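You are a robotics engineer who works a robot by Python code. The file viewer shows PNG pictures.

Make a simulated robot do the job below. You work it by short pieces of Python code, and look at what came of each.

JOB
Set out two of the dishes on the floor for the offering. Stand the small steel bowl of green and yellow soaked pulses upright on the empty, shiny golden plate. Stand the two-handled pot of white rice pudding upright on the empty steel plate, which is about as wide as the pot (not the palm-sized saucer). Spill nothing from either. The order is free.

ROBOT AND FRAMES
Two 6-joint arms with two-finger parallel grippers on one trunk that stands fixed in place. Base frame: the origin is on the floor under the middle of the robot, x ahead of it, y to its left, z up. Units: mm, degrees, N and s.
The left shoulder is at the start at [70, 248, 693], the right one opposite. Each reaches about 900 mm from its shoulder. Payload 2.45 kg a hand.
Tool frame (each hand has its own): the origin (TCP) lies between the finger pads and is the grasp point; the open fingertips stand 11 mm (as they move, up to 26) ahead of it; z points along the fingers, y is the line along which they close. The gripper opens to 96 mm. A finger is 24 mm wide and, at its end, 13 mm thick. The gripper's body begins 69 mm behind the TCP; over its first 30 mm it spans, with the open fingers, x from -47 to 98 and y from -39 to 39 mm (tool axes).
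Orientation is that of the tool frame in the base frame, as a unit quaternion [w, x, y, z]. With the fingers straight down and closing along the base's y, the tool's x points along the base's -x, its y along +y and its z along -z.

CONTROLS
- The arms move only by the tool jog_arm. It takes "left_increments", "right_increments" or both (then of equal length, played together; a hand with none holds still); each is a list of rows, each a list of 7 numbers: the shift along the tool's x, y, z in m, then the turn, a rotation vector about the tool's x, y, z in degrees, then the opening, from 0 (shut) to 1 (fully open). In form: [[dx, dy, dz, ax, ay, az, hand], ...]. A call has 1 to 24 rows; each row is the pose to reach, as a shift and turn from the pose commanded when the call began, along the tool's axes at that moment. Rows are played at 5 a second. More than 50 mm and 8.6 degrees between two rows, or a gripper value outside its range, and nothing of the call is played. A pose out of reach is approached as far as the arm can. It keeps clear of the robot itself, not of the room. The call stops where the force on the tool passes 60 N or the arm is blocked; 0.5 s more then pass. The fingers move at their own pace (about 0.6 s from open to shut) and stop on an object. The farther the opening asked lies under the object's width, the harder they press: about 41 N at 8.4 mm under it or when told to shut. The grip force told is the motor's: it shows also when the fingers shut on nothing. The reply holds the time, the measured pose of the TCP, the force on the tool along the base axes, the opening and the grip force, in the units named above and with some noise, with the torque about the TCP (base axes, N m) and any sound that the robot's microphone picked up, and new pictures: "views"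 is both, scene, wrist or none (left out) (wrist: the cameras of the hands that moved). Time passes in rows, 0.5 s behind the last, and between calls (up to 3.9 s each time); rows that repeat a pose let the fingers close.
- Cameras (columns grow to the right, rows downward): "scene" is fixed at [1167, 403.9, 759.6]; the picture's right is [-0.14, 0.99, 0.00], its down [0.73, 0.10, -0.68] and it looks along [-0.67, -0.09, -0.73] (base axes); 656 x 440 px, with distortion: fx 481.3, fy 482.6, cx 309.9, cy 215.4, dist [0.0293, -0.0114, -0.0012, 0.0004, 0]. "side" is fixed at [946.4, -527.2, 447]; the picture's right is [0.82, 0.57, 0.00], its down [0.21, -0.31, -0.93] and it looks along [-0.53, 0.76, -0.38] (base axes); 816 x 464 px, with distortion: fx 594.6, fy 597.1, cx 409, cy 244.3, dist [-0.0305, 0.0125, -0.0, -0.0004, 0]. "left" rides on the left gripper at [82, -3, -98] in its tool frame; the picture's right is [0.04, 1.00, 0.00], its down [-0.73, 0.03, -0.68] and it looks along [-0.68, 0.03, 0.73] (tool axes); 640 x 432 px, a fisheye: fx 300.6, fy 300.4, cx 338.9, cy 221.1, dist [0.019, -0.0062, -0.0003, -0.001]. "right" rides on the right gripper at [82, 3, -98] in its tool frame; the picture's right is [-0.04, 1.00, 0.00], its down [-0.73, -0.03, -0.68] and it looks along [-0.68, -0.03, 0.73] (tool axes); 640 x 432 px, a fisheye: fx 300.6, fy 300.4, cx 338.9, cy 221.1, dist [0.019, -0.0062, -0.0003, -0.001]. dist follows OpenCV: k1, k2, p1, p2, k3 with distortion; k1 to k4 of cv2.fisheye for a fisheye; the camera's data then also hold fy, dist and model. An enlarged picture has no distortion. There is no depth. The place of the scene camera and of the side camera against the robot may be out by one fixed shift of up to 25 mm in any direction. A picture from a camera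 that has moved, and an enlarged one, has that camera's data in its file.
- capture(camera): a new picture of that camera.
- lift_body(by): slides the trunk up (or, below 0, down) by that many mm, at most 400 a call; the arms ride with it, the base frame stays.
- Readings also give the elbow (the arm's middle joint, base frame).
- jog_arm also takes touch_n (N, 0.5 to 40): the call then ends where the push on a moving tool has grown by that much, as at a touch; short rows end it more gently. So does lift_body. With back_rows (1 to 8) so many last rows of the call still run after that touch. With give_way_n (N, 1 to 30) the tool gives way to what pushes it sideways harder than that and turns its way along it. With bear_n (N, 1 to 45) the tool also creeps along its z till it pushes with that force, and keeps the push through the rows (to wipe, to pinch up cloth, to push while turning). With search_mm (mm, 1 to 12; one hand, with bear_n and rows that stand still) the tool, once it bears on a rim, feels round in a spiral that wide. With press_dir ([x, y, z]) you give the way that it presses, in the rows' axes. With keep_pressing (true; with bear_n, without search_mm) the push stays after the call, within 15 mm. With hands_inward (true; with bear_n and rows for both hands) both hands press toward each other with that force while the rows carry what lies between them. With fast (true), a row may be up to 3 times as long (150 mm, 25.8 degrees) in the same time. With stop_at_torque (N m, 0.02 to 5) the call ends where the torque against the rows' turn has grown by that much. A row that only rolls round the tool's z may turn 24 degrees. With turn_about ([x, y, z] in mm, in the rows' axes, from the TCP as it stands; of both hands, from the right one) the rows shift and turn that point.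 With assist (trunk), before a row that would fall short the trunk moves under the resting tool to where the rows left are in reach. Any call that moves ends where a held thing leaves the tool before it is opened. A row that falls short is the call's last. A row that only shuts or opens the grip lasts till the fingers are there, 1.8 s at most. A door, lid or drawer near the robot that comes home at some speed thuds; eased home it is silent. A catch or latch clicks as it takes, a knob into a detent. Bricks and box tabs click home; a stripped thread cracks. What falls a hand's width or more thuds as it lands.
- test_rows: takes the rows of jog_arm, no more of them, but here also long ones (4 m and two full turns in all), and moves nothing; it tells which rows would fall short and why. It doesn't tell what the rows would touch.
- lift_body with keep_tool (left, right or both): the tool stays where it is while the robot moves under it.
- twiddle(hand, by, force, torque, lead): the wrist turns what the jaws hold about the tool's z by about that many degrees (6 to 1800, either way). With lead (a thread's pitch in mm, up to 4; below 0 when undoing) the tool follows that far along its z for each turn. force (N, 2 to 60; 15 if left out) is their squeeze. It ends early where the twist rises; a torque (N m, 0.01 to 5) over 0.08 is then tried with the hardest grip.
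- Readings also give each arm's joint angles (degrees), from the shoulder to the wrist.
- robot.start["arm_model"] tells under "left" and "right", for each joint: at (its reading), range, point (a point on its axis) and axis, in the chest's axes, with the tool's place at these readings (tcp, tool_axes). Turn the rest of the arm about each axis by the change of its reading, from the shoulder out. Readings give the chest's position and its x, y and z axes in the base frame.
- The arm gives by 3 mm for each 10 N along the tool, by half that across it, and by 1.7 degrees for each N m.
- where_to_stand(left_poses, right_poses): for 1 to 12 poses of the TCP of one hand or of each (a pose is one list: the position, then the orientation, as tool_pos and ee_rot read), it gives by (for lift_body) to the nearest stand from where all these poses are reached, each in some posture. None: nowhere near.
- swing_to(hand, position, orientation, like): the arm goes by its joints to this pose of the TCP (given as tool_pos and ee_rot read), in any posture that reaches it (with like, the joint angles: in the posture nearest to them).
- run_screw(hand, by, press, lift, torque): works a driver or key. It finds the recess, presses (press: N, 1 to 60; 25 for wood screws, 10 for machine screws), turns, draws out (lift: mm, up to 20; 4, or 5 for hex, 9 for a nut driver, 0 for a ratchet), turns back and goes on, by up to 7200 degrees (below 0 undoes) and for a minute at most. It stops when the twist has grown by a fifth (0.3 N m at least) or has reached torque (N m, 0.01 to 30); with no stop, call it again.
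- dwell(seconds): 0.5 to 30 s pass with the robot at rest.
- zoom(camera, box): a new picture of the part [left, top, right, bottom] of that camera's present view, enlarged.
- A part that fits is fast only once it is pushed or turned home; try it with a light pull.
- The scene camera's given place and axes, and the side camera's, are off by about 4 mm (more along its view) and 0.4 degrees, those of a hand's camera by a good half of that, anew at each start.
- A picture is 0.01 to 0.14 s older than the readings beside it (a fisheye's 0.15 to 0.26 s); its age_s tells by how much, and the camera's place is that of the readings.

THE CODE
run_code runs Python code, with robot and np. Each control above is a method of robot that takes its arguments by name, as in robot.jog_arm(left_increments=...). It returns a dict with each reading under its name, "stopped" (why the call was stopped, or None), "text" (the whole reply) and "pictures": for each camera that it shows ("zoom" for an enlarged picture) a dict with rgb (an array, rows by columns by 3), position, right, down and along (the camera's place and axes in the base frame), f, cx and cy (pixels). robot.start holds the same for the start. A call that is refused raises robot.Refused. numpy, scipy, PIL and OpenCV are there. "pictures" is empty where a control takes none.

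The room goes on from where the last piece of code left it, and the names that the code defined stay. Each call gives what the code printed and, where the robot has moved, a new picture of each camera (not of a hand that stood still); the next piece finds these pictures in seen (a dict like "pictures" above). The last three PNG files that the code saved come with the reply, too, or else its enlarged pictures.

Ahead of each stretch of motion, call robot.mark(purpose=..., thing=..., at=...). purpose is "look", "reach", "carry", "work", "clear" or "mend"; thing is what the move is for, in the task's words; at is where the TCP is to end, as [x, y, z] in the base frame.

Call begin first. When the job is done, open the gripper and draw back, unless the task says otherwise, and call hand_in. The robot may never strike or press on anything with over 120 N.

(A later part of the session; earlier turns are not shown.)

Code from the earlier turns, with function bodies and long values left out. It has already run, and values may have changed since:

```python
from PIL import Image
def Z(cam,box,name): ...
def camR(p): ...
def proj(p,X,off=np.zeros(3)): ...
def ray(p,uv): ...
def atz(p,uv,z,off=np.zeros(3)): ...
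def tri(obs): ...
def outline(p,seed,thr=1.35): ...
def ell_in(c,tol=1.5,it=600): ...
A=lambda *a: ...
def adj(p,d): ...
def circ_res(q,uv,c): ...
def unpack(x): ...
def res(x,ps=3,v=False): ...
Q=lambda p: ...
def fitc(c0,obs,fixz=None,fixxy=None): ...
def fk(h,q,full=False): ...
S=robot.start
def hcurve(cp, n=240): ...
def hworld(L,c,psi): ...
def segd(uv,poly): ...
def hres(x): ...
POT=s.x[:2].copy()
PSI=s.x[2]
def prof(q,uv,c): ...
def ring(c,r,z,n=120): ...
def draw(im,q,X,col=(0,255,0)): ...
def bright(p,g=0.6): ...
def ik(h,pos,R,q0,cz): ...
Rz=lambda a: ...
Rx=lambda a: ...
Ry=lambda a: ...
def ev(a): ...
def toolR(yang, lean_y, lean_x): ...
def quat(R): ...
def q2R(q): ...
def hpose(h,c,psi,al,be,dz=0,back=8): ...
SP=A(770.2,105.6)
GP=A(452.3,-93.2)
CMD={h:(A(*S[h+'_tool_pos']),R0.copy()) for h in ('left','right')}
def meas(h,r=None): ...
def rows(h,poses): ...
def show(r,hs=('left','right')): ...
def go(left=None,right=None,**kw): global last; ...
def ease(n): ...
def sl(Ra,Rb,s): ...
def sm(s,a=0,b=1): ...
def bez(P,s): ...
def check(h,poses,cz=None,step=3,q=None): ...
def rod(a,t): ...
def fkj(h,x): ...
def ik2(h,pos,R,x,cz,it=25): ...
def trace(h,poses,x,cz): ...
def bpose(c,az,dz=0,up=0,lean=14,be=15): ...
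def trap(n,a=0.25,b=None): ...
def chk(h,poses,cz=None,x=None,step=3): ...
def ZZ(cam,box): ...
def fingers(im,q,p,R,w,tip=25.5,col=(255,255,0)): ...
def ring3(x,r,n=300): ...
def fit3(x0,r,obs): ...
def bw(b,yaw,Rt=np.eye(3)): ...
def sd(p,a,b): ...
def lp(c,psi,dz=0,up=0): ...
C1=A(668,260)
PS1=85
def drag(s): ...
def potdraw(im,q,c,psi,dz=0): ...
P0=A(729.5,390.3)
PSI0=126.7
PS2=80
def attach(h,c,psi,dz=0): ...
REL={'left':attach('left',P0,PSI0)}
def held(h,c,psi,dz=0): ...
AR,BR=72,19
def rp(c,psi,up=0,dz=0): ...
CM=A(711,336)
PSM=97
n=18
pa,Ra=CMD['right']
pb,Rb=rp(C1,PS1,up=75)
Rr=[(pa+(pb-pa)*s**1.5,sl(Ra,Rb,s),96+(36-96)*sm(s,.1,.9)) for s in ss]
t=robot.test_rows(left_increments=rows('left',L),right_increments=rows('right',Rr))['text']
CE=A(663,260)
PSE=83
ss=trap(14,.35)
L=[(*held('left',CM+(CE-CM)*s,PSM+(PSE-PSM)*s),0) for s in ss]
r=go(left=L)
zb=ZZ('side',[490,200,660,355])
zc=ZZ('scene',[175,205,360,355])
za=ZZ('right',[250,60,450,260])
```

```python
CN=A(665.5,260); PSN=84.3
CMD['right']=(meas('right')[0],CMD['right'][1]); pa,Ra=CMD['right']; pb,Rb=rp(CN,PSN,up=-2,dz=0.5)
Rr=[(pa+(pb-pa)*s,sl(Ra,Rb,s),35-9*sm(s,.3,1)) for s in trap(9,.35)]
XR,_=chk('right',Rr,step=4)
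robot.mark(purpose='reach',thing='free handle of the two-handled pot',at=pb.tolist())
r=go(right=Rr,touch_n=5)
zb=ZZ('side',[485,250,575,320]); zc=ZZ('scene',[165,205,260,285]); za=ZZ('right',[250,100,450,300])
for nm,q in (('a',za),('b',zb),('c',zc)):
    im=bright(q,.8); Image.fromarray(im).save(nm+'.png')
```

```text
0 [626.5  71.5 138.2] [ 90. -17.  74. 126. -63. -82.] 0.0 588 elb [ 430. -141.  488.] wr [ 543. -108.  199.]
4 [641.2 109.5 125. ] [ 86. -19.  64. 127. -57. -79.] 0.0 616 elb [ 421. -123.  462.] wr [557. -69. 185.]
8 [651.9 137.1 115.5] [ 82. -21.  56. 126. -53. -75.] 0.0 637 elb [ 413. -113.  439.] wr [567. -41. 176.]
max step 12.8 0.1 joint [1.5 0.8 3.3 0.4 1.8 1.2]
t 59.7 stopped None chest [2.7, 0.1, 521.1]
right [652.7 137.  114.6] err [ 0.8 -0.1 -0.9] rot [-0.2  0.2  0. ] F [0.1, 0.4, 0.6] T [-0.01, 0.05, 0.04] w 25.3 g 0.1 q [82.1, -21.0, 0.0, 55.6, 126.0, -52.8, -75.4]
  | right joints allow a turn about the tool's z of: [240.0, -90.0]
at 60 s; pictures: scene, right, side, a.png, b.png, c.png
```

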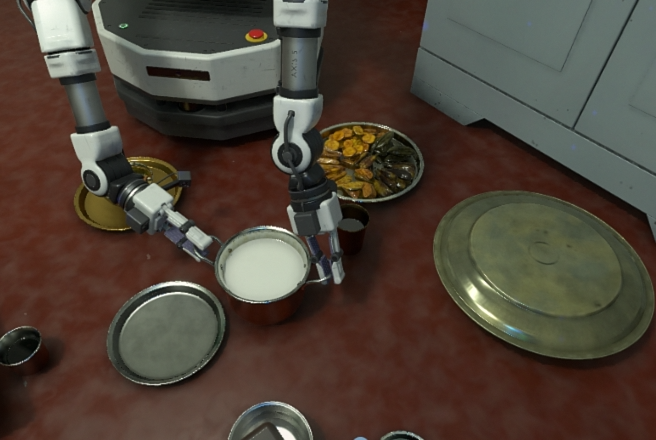

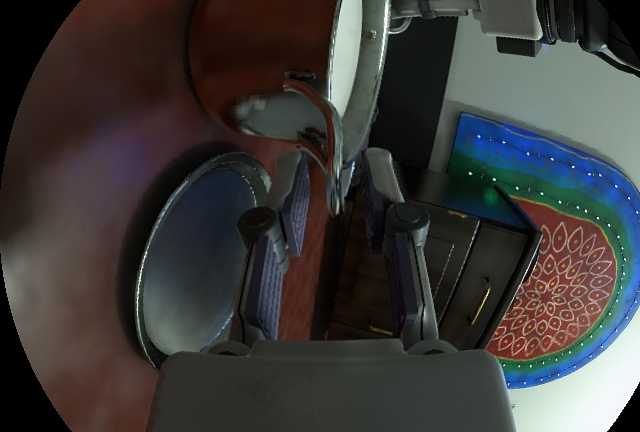

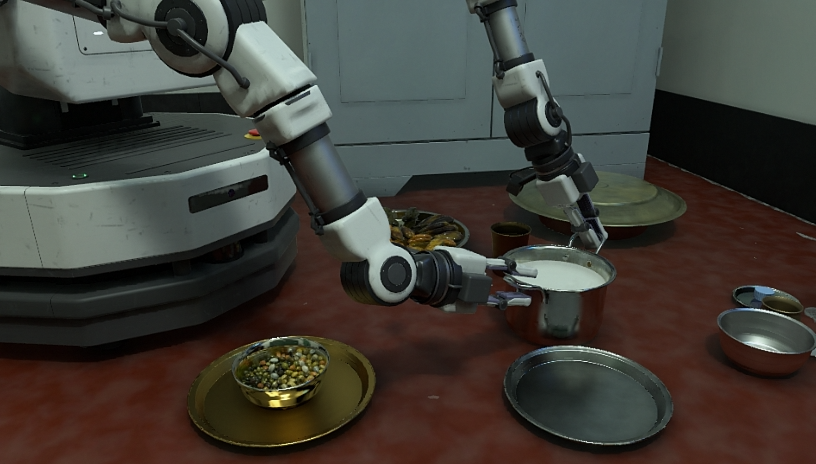

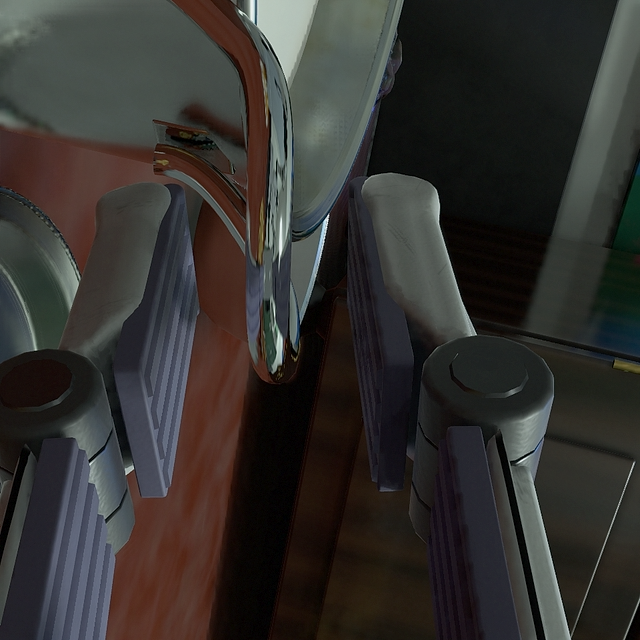

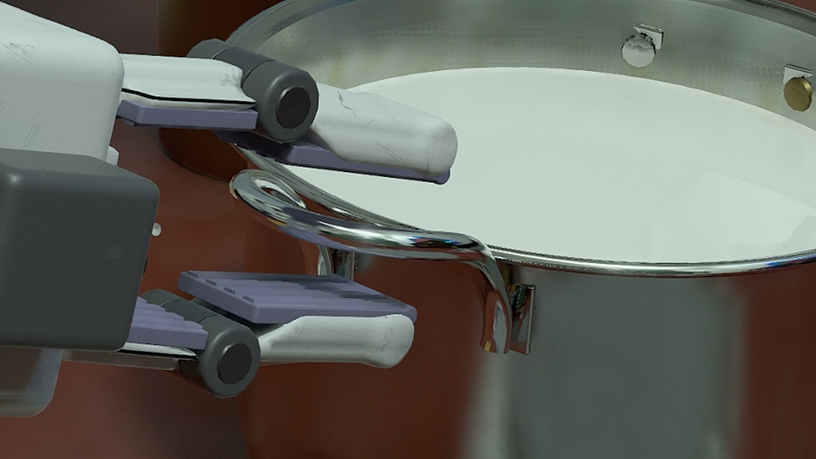

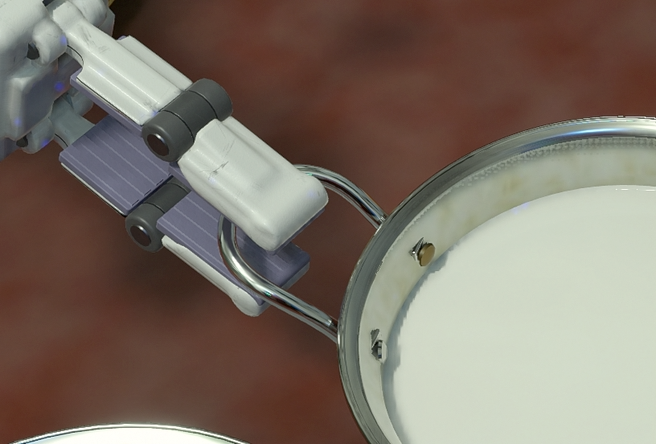

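```python
pb,Rb=CMD['right']
r=go(right=[(pb+A(0,0,.5),Rb,o) for o in (18,13,0,0)])
print(r['left_force'],r['left_torque'])
if 2<r['right_gripper_width']<10 and not r['stopped']:
    robot.mark(purpose='carry',thing='two-handled pot of rice pudding',at=held('left',SP,PS2,3)[0].tolist())
    (pl,Rl),(pr,Rq)=CMD['left'],CMD['right']; ss=ease(11)
    r=go(left=[(pl+A(0,0,38.5*s),Rz(0.8*s)@Rl,0) for s in ss],right=[(pr+A(0,0,37.5*s),Rq,0) for s in ss])
zb=ZZ('side',[480,190,660,355]); zc=ZZ('scene',[165,195,360,350])
for nm,q in (('b',zb),('c',zc)):
    im=bright(q,.8); potdraw(im,q,CN,PSN,36); Image.fromarray(im).save(nm+'.png')
```

```text
t 61.3 stopped None chest [2.8, 0.1, 521.0]
right [652.5 137.3 114.6] err [ 0.6  0.2 -1.4] rot [ 0.5 -0.5  0.2] F [-1.6, -0.7, 0.3] T [0.14, -0.19, 0.15] w 5.6 g 40.4 q [81.6, -20.8, 0.0, 55.1, 126.2, -53.6, -76.0]
  | right joints allow a turn about the tool's z of: [240.0, -90.0]
[3.5, -1.1, 1.1] [0.03, -0.21, 0.32]
t 64.7 stopped None chest [4.2, 0.7, 521.2]
left [676.3 376.7 157.3] err [ 0.9 -1.  -0.7] rot [0.1 0.1 0.2] F [-0.2, 2.4, -9.3] T [-0.04, 0.04, 0.02] w 11.0 g 40.6 q [108.6, 8.3, 0.0, 83.9, -100.8, -17.6, 79.2]
right [651.8 137.2 153.4] err [-0.1  0.1 -0.1] rot [-0.   0.  -0.2] F [1.1, -0.2, -7.6] T [0.08, 0.0, -0.01] w 5.6 g 40.3 q [89.2, -22.5, 0.0, 63.8, 129.4, -55.3, -76.2]
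  | left joints allow a turn about the tool's z of: [250.0, -90.0]
  | right joints allow a turn about the tool's z of: [240.0, -90.0]
at 65 s; pictures: scene, right, left, side, b.png, c.png
```

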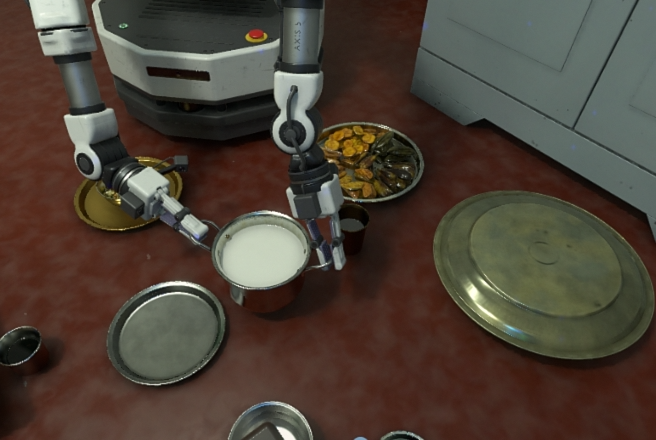

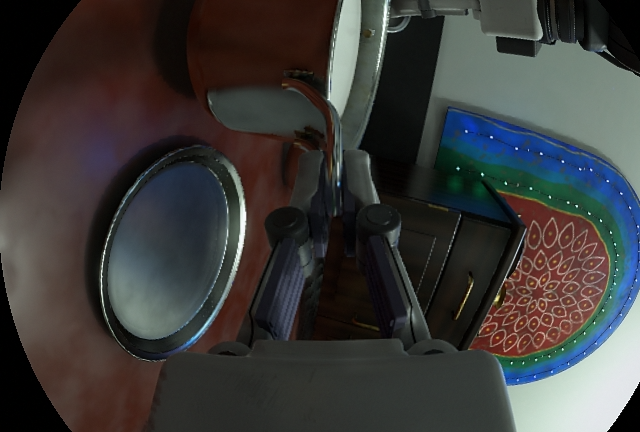

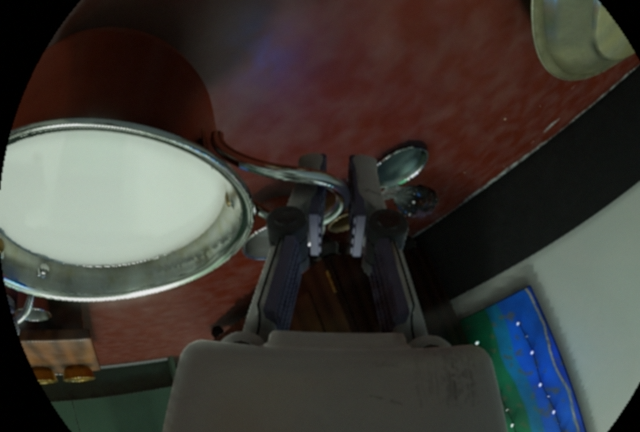

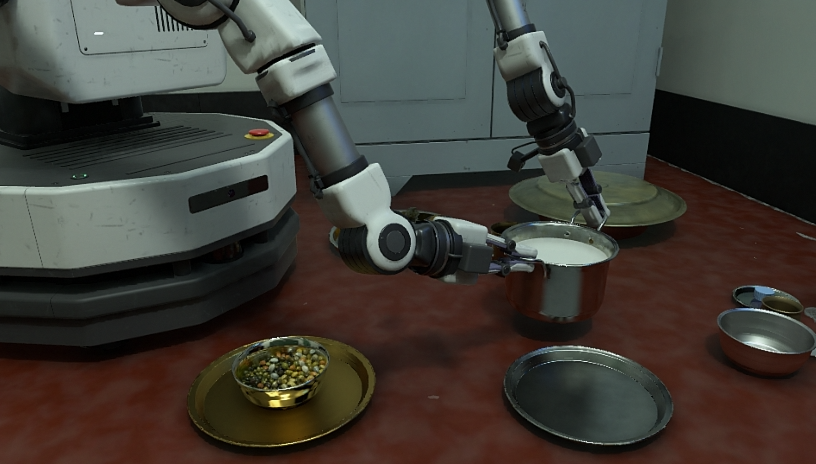

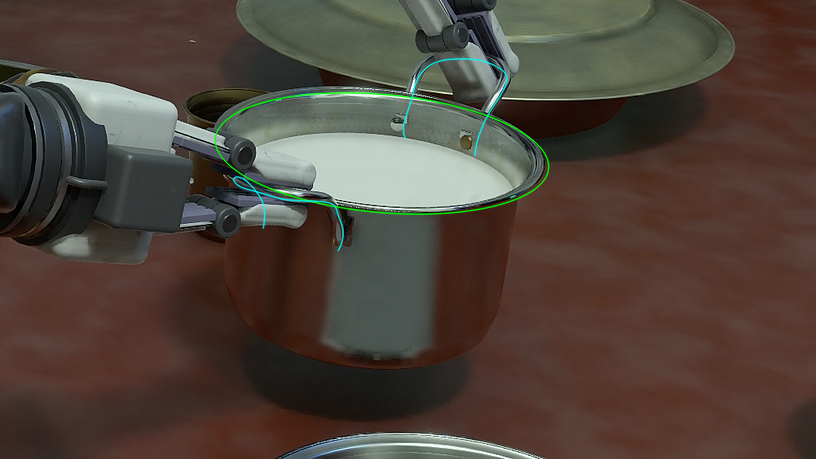

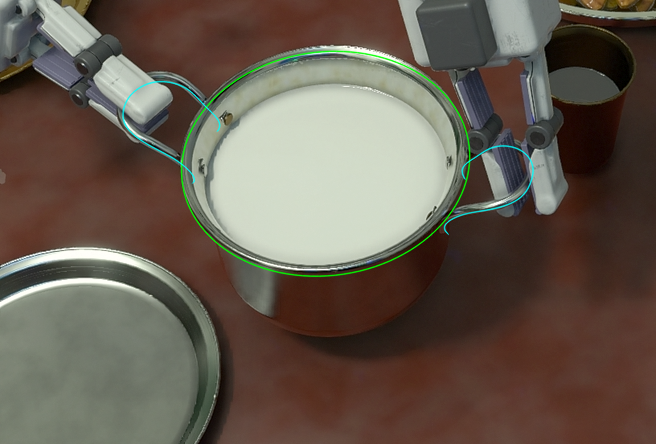

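```python
CN=A(665,260)
for h in CMD: REL[h]=attach(h,CN,PSN,38)
n=22; ss=trap(n,.4); tt=np.arange(1,n+1)/n
pp=[(CN+(SP-CN)*s,PSN+(PS2-PSN)*s,38-13*sm(t,.65,1)) for s,t in zip(ss,tt)]
L=[(*held('left',*a),0) for a in pp]; Rr=[(*held('right',*a),0) for a in pp]
chk('left',L+[held('left',SP,PS2,0)],step=5); chk('right',Rr+[held('right',SP,PS2,0)],step=5)
t=robot.test_rows(left_increments=rows('left',L+[(*held('left',SP,PS2,-2),0)]),right_increments=rows('right',Rr+[(*held('right',SP,PS2,-2),0)]))['text']; print(t)
if 'every row' in t:
    r=go(left=L,right=Rr)
zb=ZZ('side',[480,255,700,460]); zc=ZZ('scene',[60,235,260,400])
for nm,q in (('b',zb),('c',zc)):
    im=bright(q,.8); potdraw(im,q,SP,PS2,25); draw(im,q,ring(SP,100.4,17.3),(255,0,255)); Image.fromarray(im).save(nm+'.png')
```

```text
0 [675.6 377.6 158. ] [108.   8.  83. -99. -17.  77.] 0.1 557 elb [433. 303. 605.] wr [592. 313. 336.]
5 [691.3 356.1 158. ] [107.   5.  80. -89. -17.  69.] 0.0 569 elb [437. 284. 598.] wr [607. 292. 336.]
10 [732.5 300.1 158. ] [103.  -1.  68. -62. -20.  46.] 0.0 605 elb [443. 241. 573.] wr [647. 239. 336.]
15 [773.6 243.9 156.4] [ 97.  -6.  52. -43. -28.  29.] 0.0 646 elb [445. 208. 531.] wr [686. 185. 334.]
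20 [789.3 222.4 145.6] [ 92.  -8.  41. -38. -33.  23.] 0.0 666 elb [443. 198. 496.] wr [701. 164. 323.]
22 [789.4 222.2 120. ] [ 87.  -7.  35. -38. -33.  23.] 0.0 674 elb [440. 199. 466.] wr [701. 164. 298.]
max step 25.0 0.3 joint [4.5 1.4 5.4 5.6 1.8 4.8]
0 [652.  137.  153.5] [ 89. -22.  64. 129. -55. -76.] 0.0 618 elb [ 417. -105.  481.] wr [567. -41. 214.]
5 [665.3 115.8 153.5] [ 89. -20.  62. 126. -55. -74.] 0.1 620 elb [ 422. -120.  479.] wr [578. -62. 214.]
10 [699.9  60.5 153.5] [ 87. -14.  58. 119. -55. -70.] 0.0 632 elb [ 433. -159.  469.] wr [ 608. -114.  214.]
15 [734.6   5.3 151.8] [ 84.  -8.  50. 112. -55. -63.] 0.0 650 elb [ 438. -197.  451.] wr [ 638. -167.  212.]
20 [747.9 -15.8 141.1] [ 81.  -6.  43. 108. -54. -59.] 0.0 663 elb [ 434. -211.  427.] wr [ 649. -187.  201.]
22 [748.  -15.9 115.5] [ 75.  -5.  34. 105. -53. -55.] 0.1 675 elb [ 423. -213.  390.] wr [ 649. -187.  176.]
max step 25.0 0.3 joint [5.7 1.3 8.5 2.5 1.  3.3]
every row is in reach
t 69.7 stopped None chest [4.6, -0.2, 521.2]
left [788.  221.2 143.3] err [-1.4 -1.  -1.7] rot [0.4 0.1 0.3] F [0.8, -0.1, -9.4] T [0.11, 0.19, 0.2] w 11.0 g 40.7 q [92.1, -8.0, 0.0, 42.2, -40.0, -32.1, 25.6]
right [749.5 -15.6 140.3] err [ 1.5  0.3 -0.2] rot [ 0.1 -0.  -0.1] F [-1.8, 0.0, -5.8] T [0.26, -0.2, 0.07] w 5.6 g 40.2 q [80.9, -5.6, 0.0, 43.3, 108.5, -54.8, -59.6]
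  | left joints allow a turn about the tool's z of: [190.0, -140.0]
  | right joints allow a turn about the tool's z of: [230.0, -110.0]
at 70 s; pictures: scene, right, left, side, b.png, c.png
```

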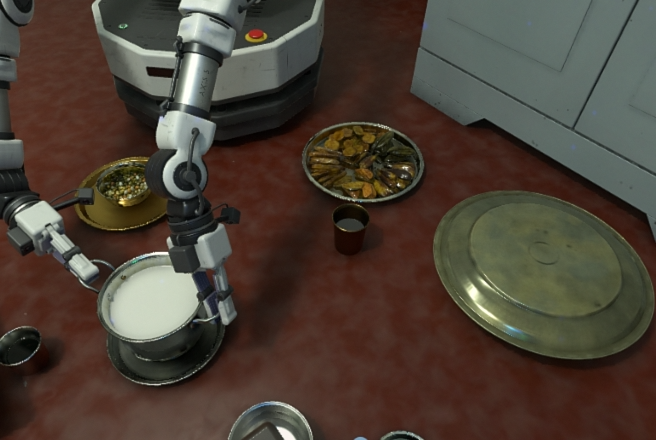

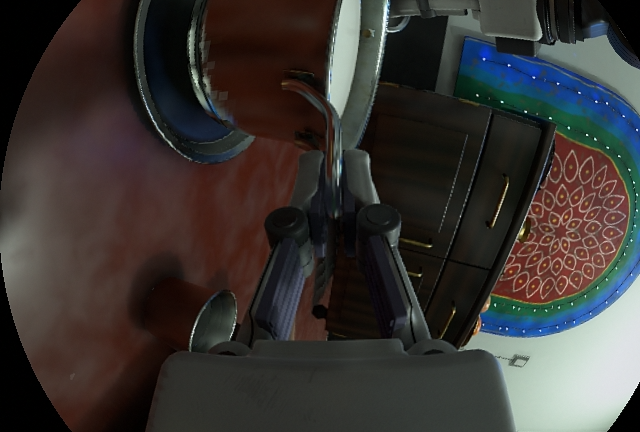

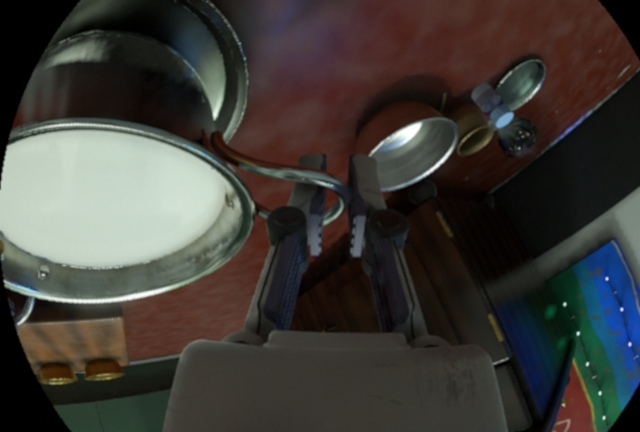

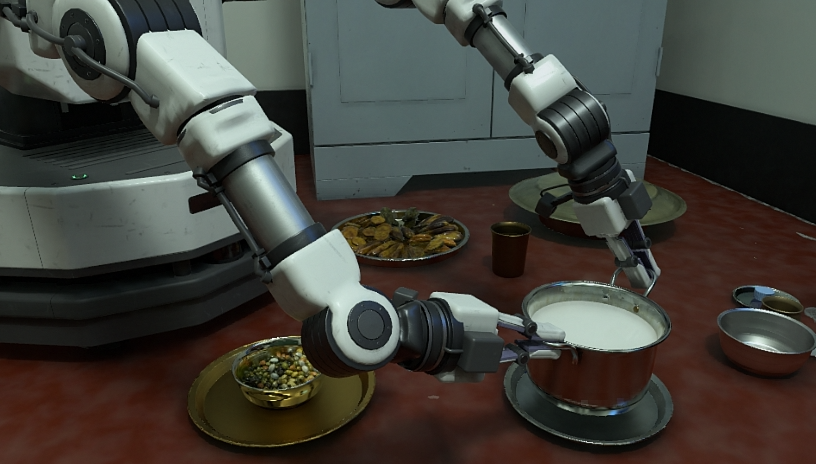

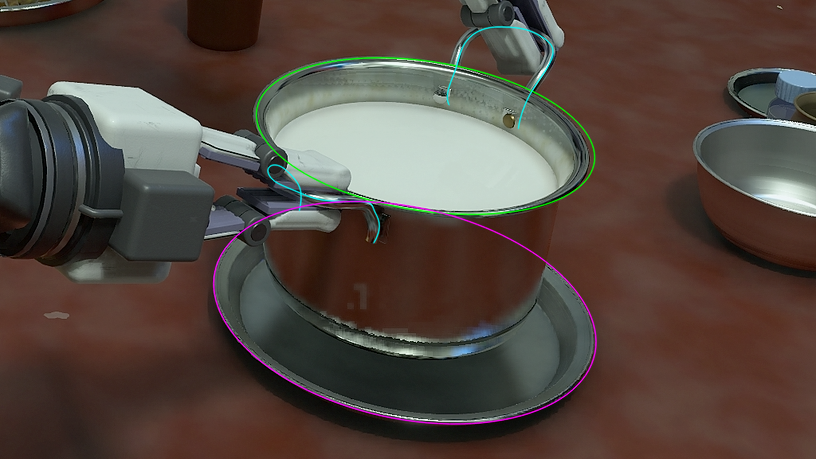

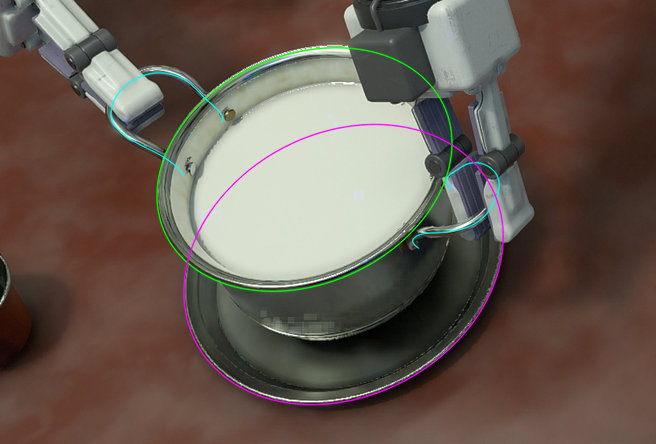

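```python
zs=[24,21.5,18,14.5,11,8,6,4.5,3.3,2.3,1.5,1.5,1.5]
r=go(left=[(*held('left',SP,PS2,z),0) for z in zs],right=[(*held('right',SP,PS2,z),0) for z in zs],touch_n=12)
zb=ZZ('side',[480,255,700,460])
```

```text
t 72.5 stopped None chest [2.8, -0.1, 521.2]
left [790.  220.5 123.6] err [ 0.6 -1.7  2.1] rot [ 0.3 -0.4  0.1] F [-0.4, 0.9, -2.7] T [0.05, -0.09, 0.22] w 11.0 g 41.7 q [88.4, -7.7, 0.0, 38.0, -40.4, -32.2, 25.4]
right [748.5 -15.4 119.4] err [0.5 0.5 2.4] rot [ 0.1 -0.3 -0. ] F [-3.3, 0.0, 1.4] T [0.18, -0.26, 0.08] w 6.1 g 40.5 q [75.9, -5.4, 0.0, 35.7, 106.3, -53.9, -56.7]
  | left joints allow a turn about the tool's z of: [190.0, -150.0]
  | right joints allow a turn about the tool's z of: [220.0, -110.0]
at 73 s; pictures: scene, right, left, side, 105_zoom.png
```

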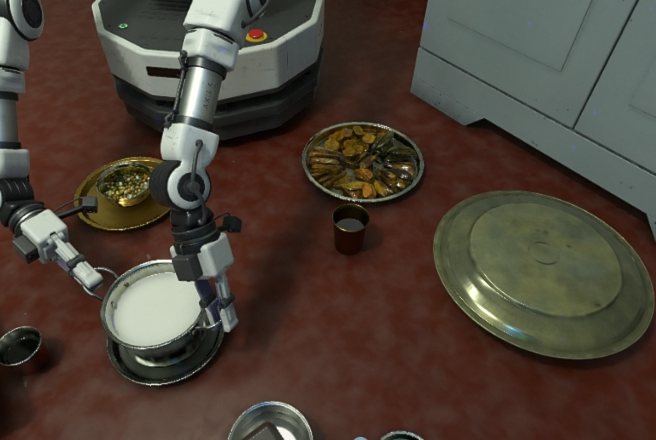

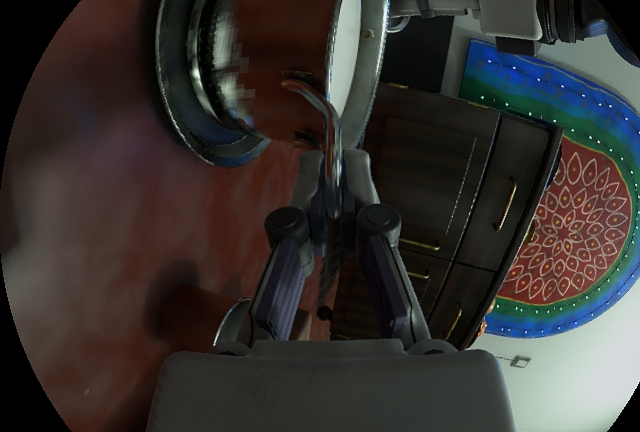

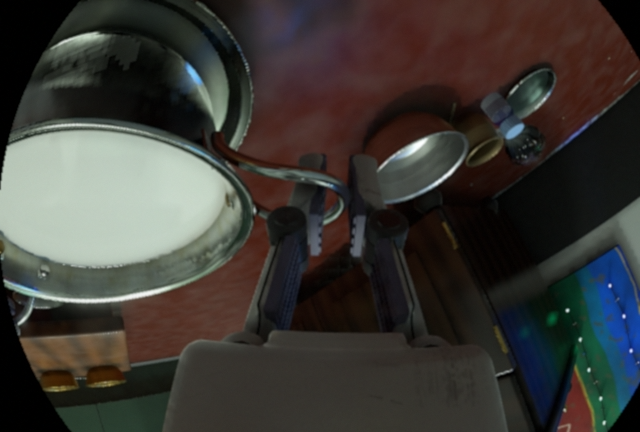

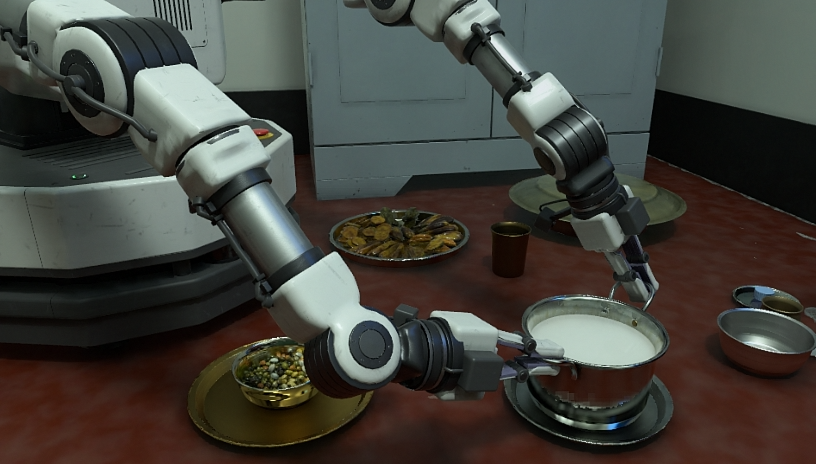

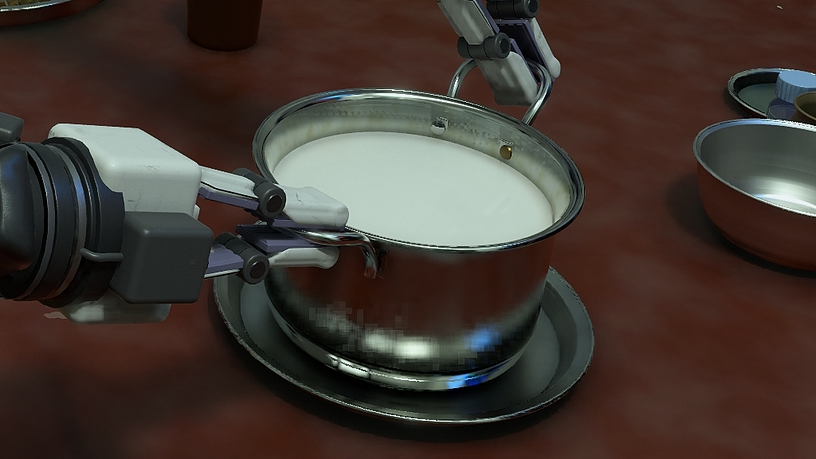

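```python
(pl,Rl),(pr,Rq)=CMD['left'],CMD['right']
L=[(pl,Rl,o) for o in (16,26,26,26)]+[(pl-u*Rl[:,2],Rl,26) for u in (4,13,26,42)]
Rr=[(pr,Rq,o) for o in (16,26,26,26)]+[(pr-u*Rq[:,2],Rq,26) for u in (4,13,26,42)]
ss=trap(8,0.001,.5); a=L[-1][0]; b=Rr[-1][0]
eL=A(715,250,265); eR=A(690,-100,215)
L+=[(p,Rl,26+70*sm(s,.25,1)) for p,s in zip(bez([a,a-50*Rl[:,2],eL],ss),ss)]
Rr+=[(p,Rq,26+70*sm(s,.25,1)) for p,s in zip(bez([b,b-45*Rq[:,2],eR],ss),ss)]
XL,_=chk('left',L,step=4); XR,_=chk('right',Rr,step=4)
if np.abs(XL[:,4]).min()>12:
    robot.mark(purpose='clear',thing='two-handled pot of rice pudding',at=eL.tolist())
    r=go(left=L,right=Rr)
zb=ZZ('side',[480,270,700,460]); zc=ZZ('scene',[60,140,260,400]); zd=ZZ('side',[175,320,390,460])
```

```text
0 [789.4 222.2 121.5] [ 87.  -8.  36. -38. -33.  23.] 0.0 673 elb [441. 199. 468.] wr [701. 164. 299.]
4 [787.7 221.1 125. ] [ 88.  -8.  37. -39. -33.  24.] 0.1 671 elb [441. 198. 475.] wr [700. 163. 303.]
8 [761.8 207.4 177. ] [101. -10.  57. -44. -28.  33.] 0.0 633 elb [439. 183. 559.] wr [674. 149. 355.]
12 [724.2 236.9 248.2] [116.  -8.  77. -49. -22.  38.] 0.0 578 elb [419. 193. 650.] wr [636. 179. 426.]
15 [715. 250. 265.] [119.  -7.  81. -50. -21.  38.] 0.0 565 elb [412. 202. 669.] wr [627. 192. 443.]
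max step 22.0 0.0 joint [4.3 0.9 6.3 1.4 1.6 2.7]
0 [748.  -15.9 117. ] [ 75.  -5.  35. 105. -54. -55.] 0.1 675 elb [ 424. -213.  393.] wr [ 649. -187.  177.]
4 [746.  -19.2 118.1] [ 76.  -5.  37. 106. -54. -57.] 0.1 672 elb [ 426. -214.  398.] wr [ 647. -191.  179.]
8 [719.3 -65.  137.1] [ 85.  -1.  56. 109. -60. -67.] 0.0 637 elb [ 442. -240.  454.] wr [ 621. -236.  197.]
12 [694.5 -96.3 196.4] [ 97.   2.  74. 109. -64. -74.] 0.0 587 elb [ 446. -263.  531.] wr [ 596. -268.  257.]
15 [ 690. -100.  215.] [100.   3.  78. 109. -64. -74.] 0.0 575 elb [ 445. -266.  552.] wr [ 591. -271.  275.]
max step 18.4 0.0 joint [3.1 1.3 5.5 1.1 1.7 2.8]
t 78.4 stopped None chest [2.7, -0.3, 521.2]
left [713.2 249.6 264.4] err [-1.8 -0.4 -0.6] rot [ 0.2 -0.4  0.2] F [-0.6, 1.0, -0.2] T [-0.04, 0.0, 0.0] w 94.5 g 0.0 q [119.0, -7.3, 0.0, 82.0, -54.1, -20.2, 42.6]
right [ 690.6 -101.2  213.8] err [ 0.6 -1.2 -1.2] rot [ 0.4  0.  -0.3] F [-0.2, 0.4, 0.9] T [-0.01, 0.0, 0.02] w 95.0 g 0.0 q [99.9, 2.9, 0.0, 78.0, 109.5, -64.1, -74.8]
  | left joints allow a turn about the tool's z of: [210.0, -130.0]
  | right joints allow a turn about the tool's z of: [240.0, -90.0]
at 78 s; pictures: scene, right, left, side, 108_zoom.png, 109_zoom.png, 110_zoom.png
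```

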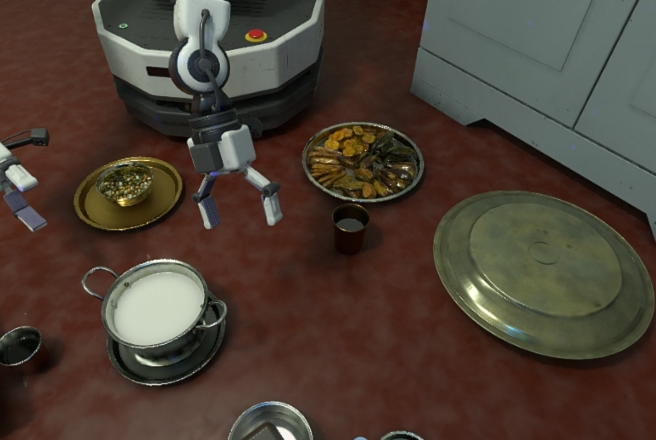

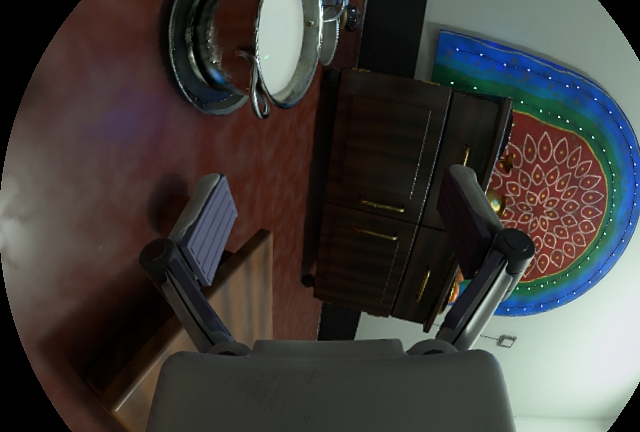

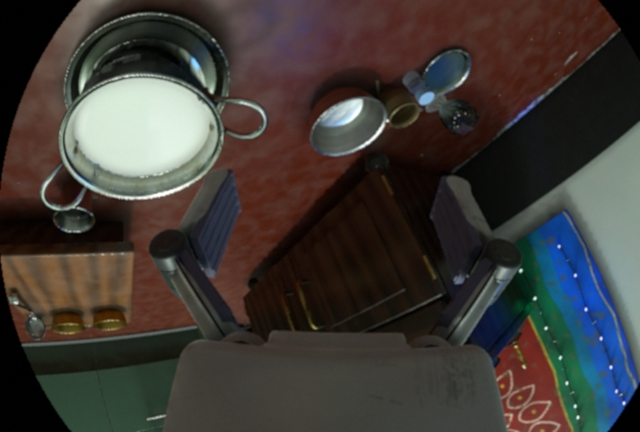

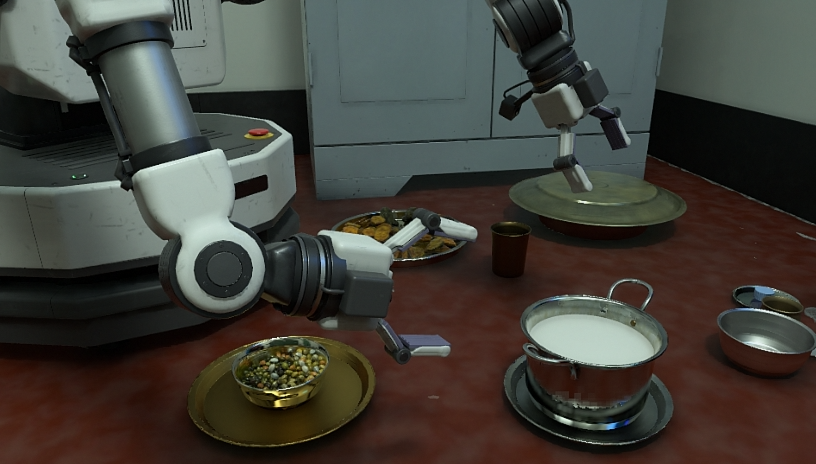

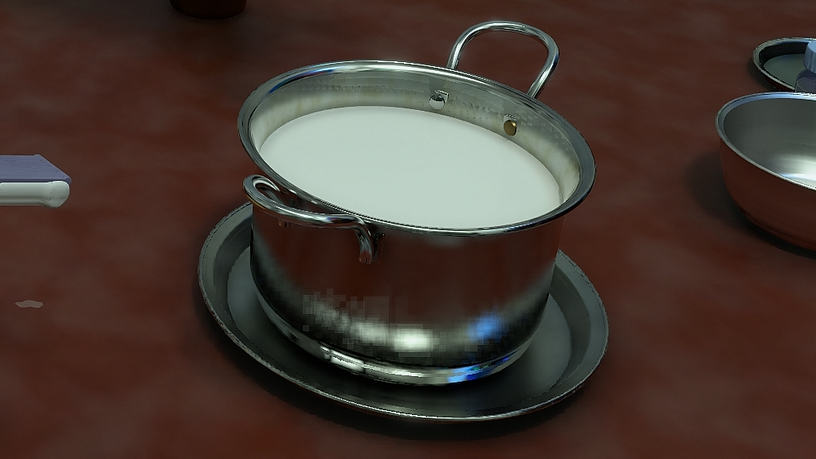

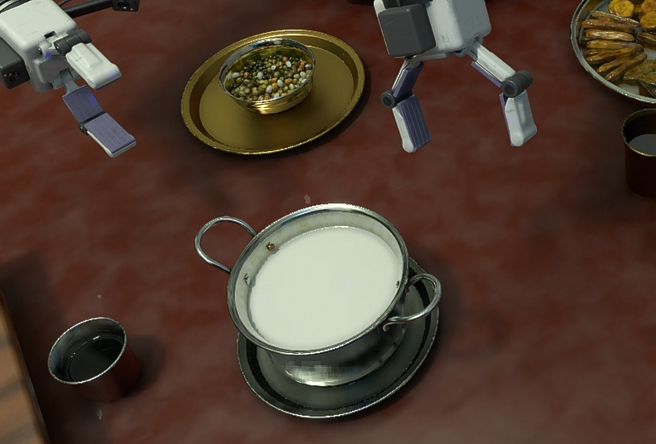

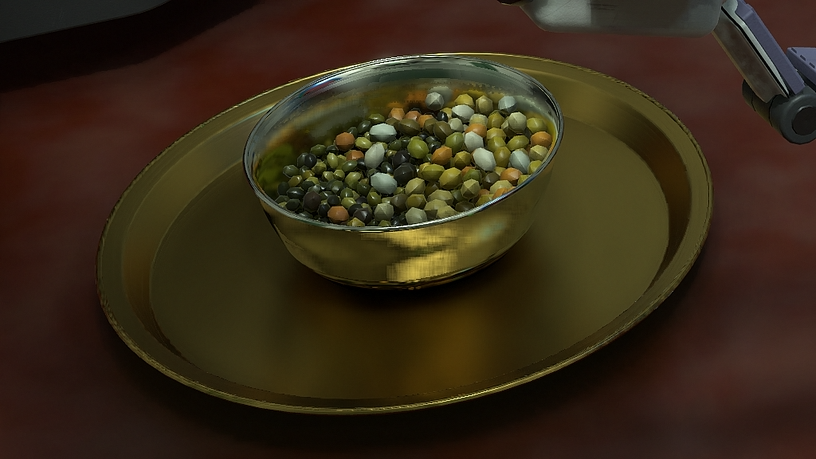

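```python
for nm,q,items in (('a',zb,[(SP,83.8,101.5),(SP,70.6,81.2),(SP,100.4,17.3)]),('b',zd,[(GP,58.8,46),(GP,115.2,17.3)])):
    im=bright(q,.8)
    for c,rr,z in items: draw(im,q,ring(c,rr,z))
    Image.fromarray(im).save(nm+'.png')
now=robot.capture(camera='scene')['pictures']['scene']['rgb']; st=S['pictures']['scene']['rgb']
df=np.clip(np.abs(now.astype(int)-st.astype(int))*4,0,255).astype(np.uint8)
Image.fromarray(np.hstack([now,df])).save('c.png')
```

```text
at 78 s; pictures: a.png, b.png, c.png
```

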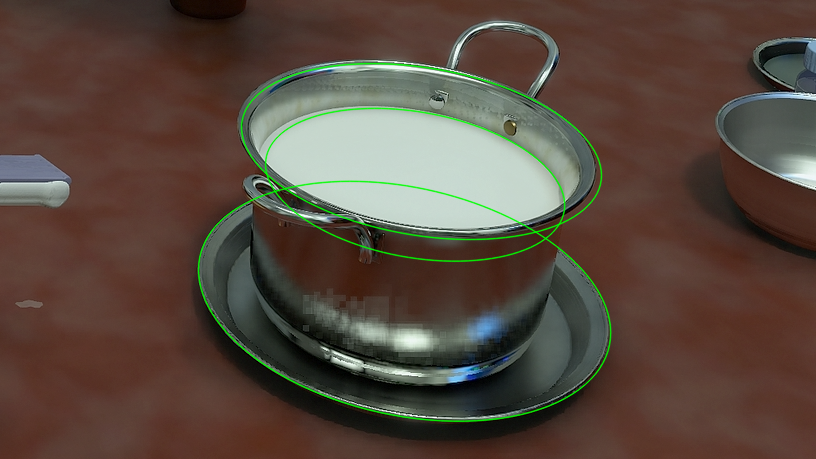

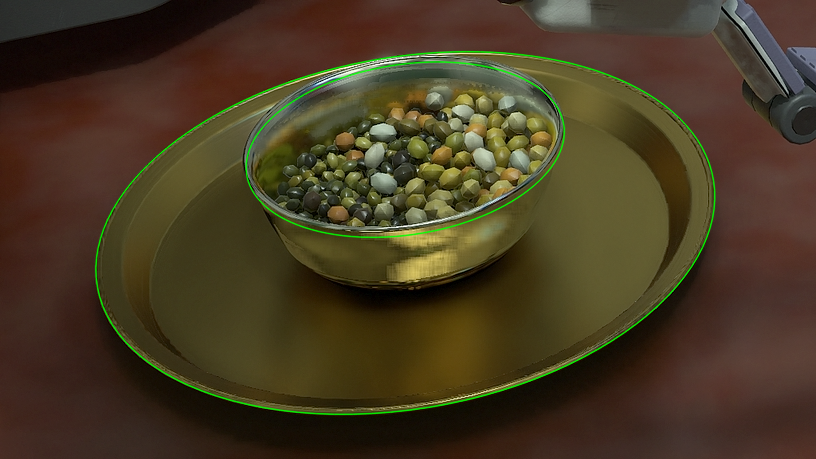

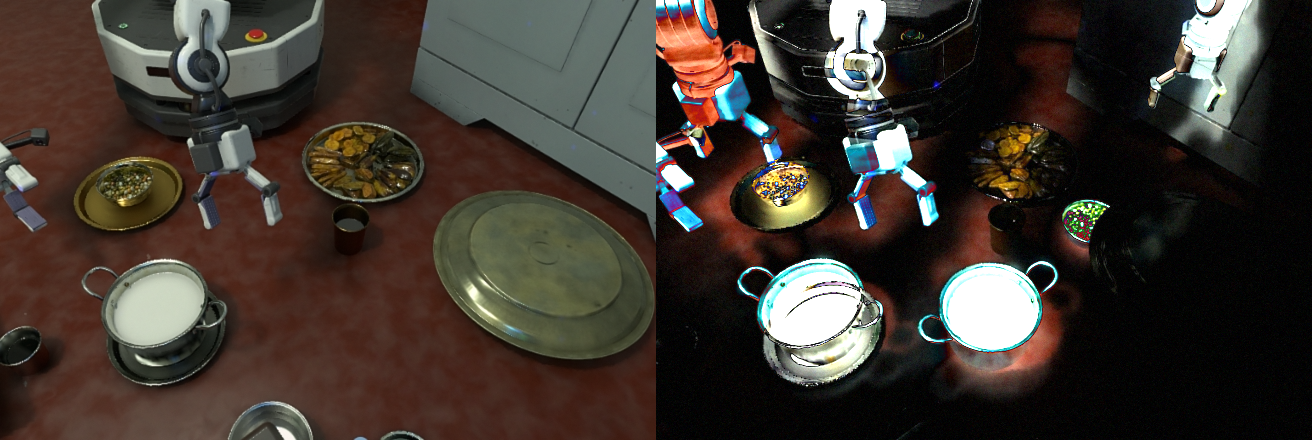

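Request:
hand_in()

```text
Handed in.
```

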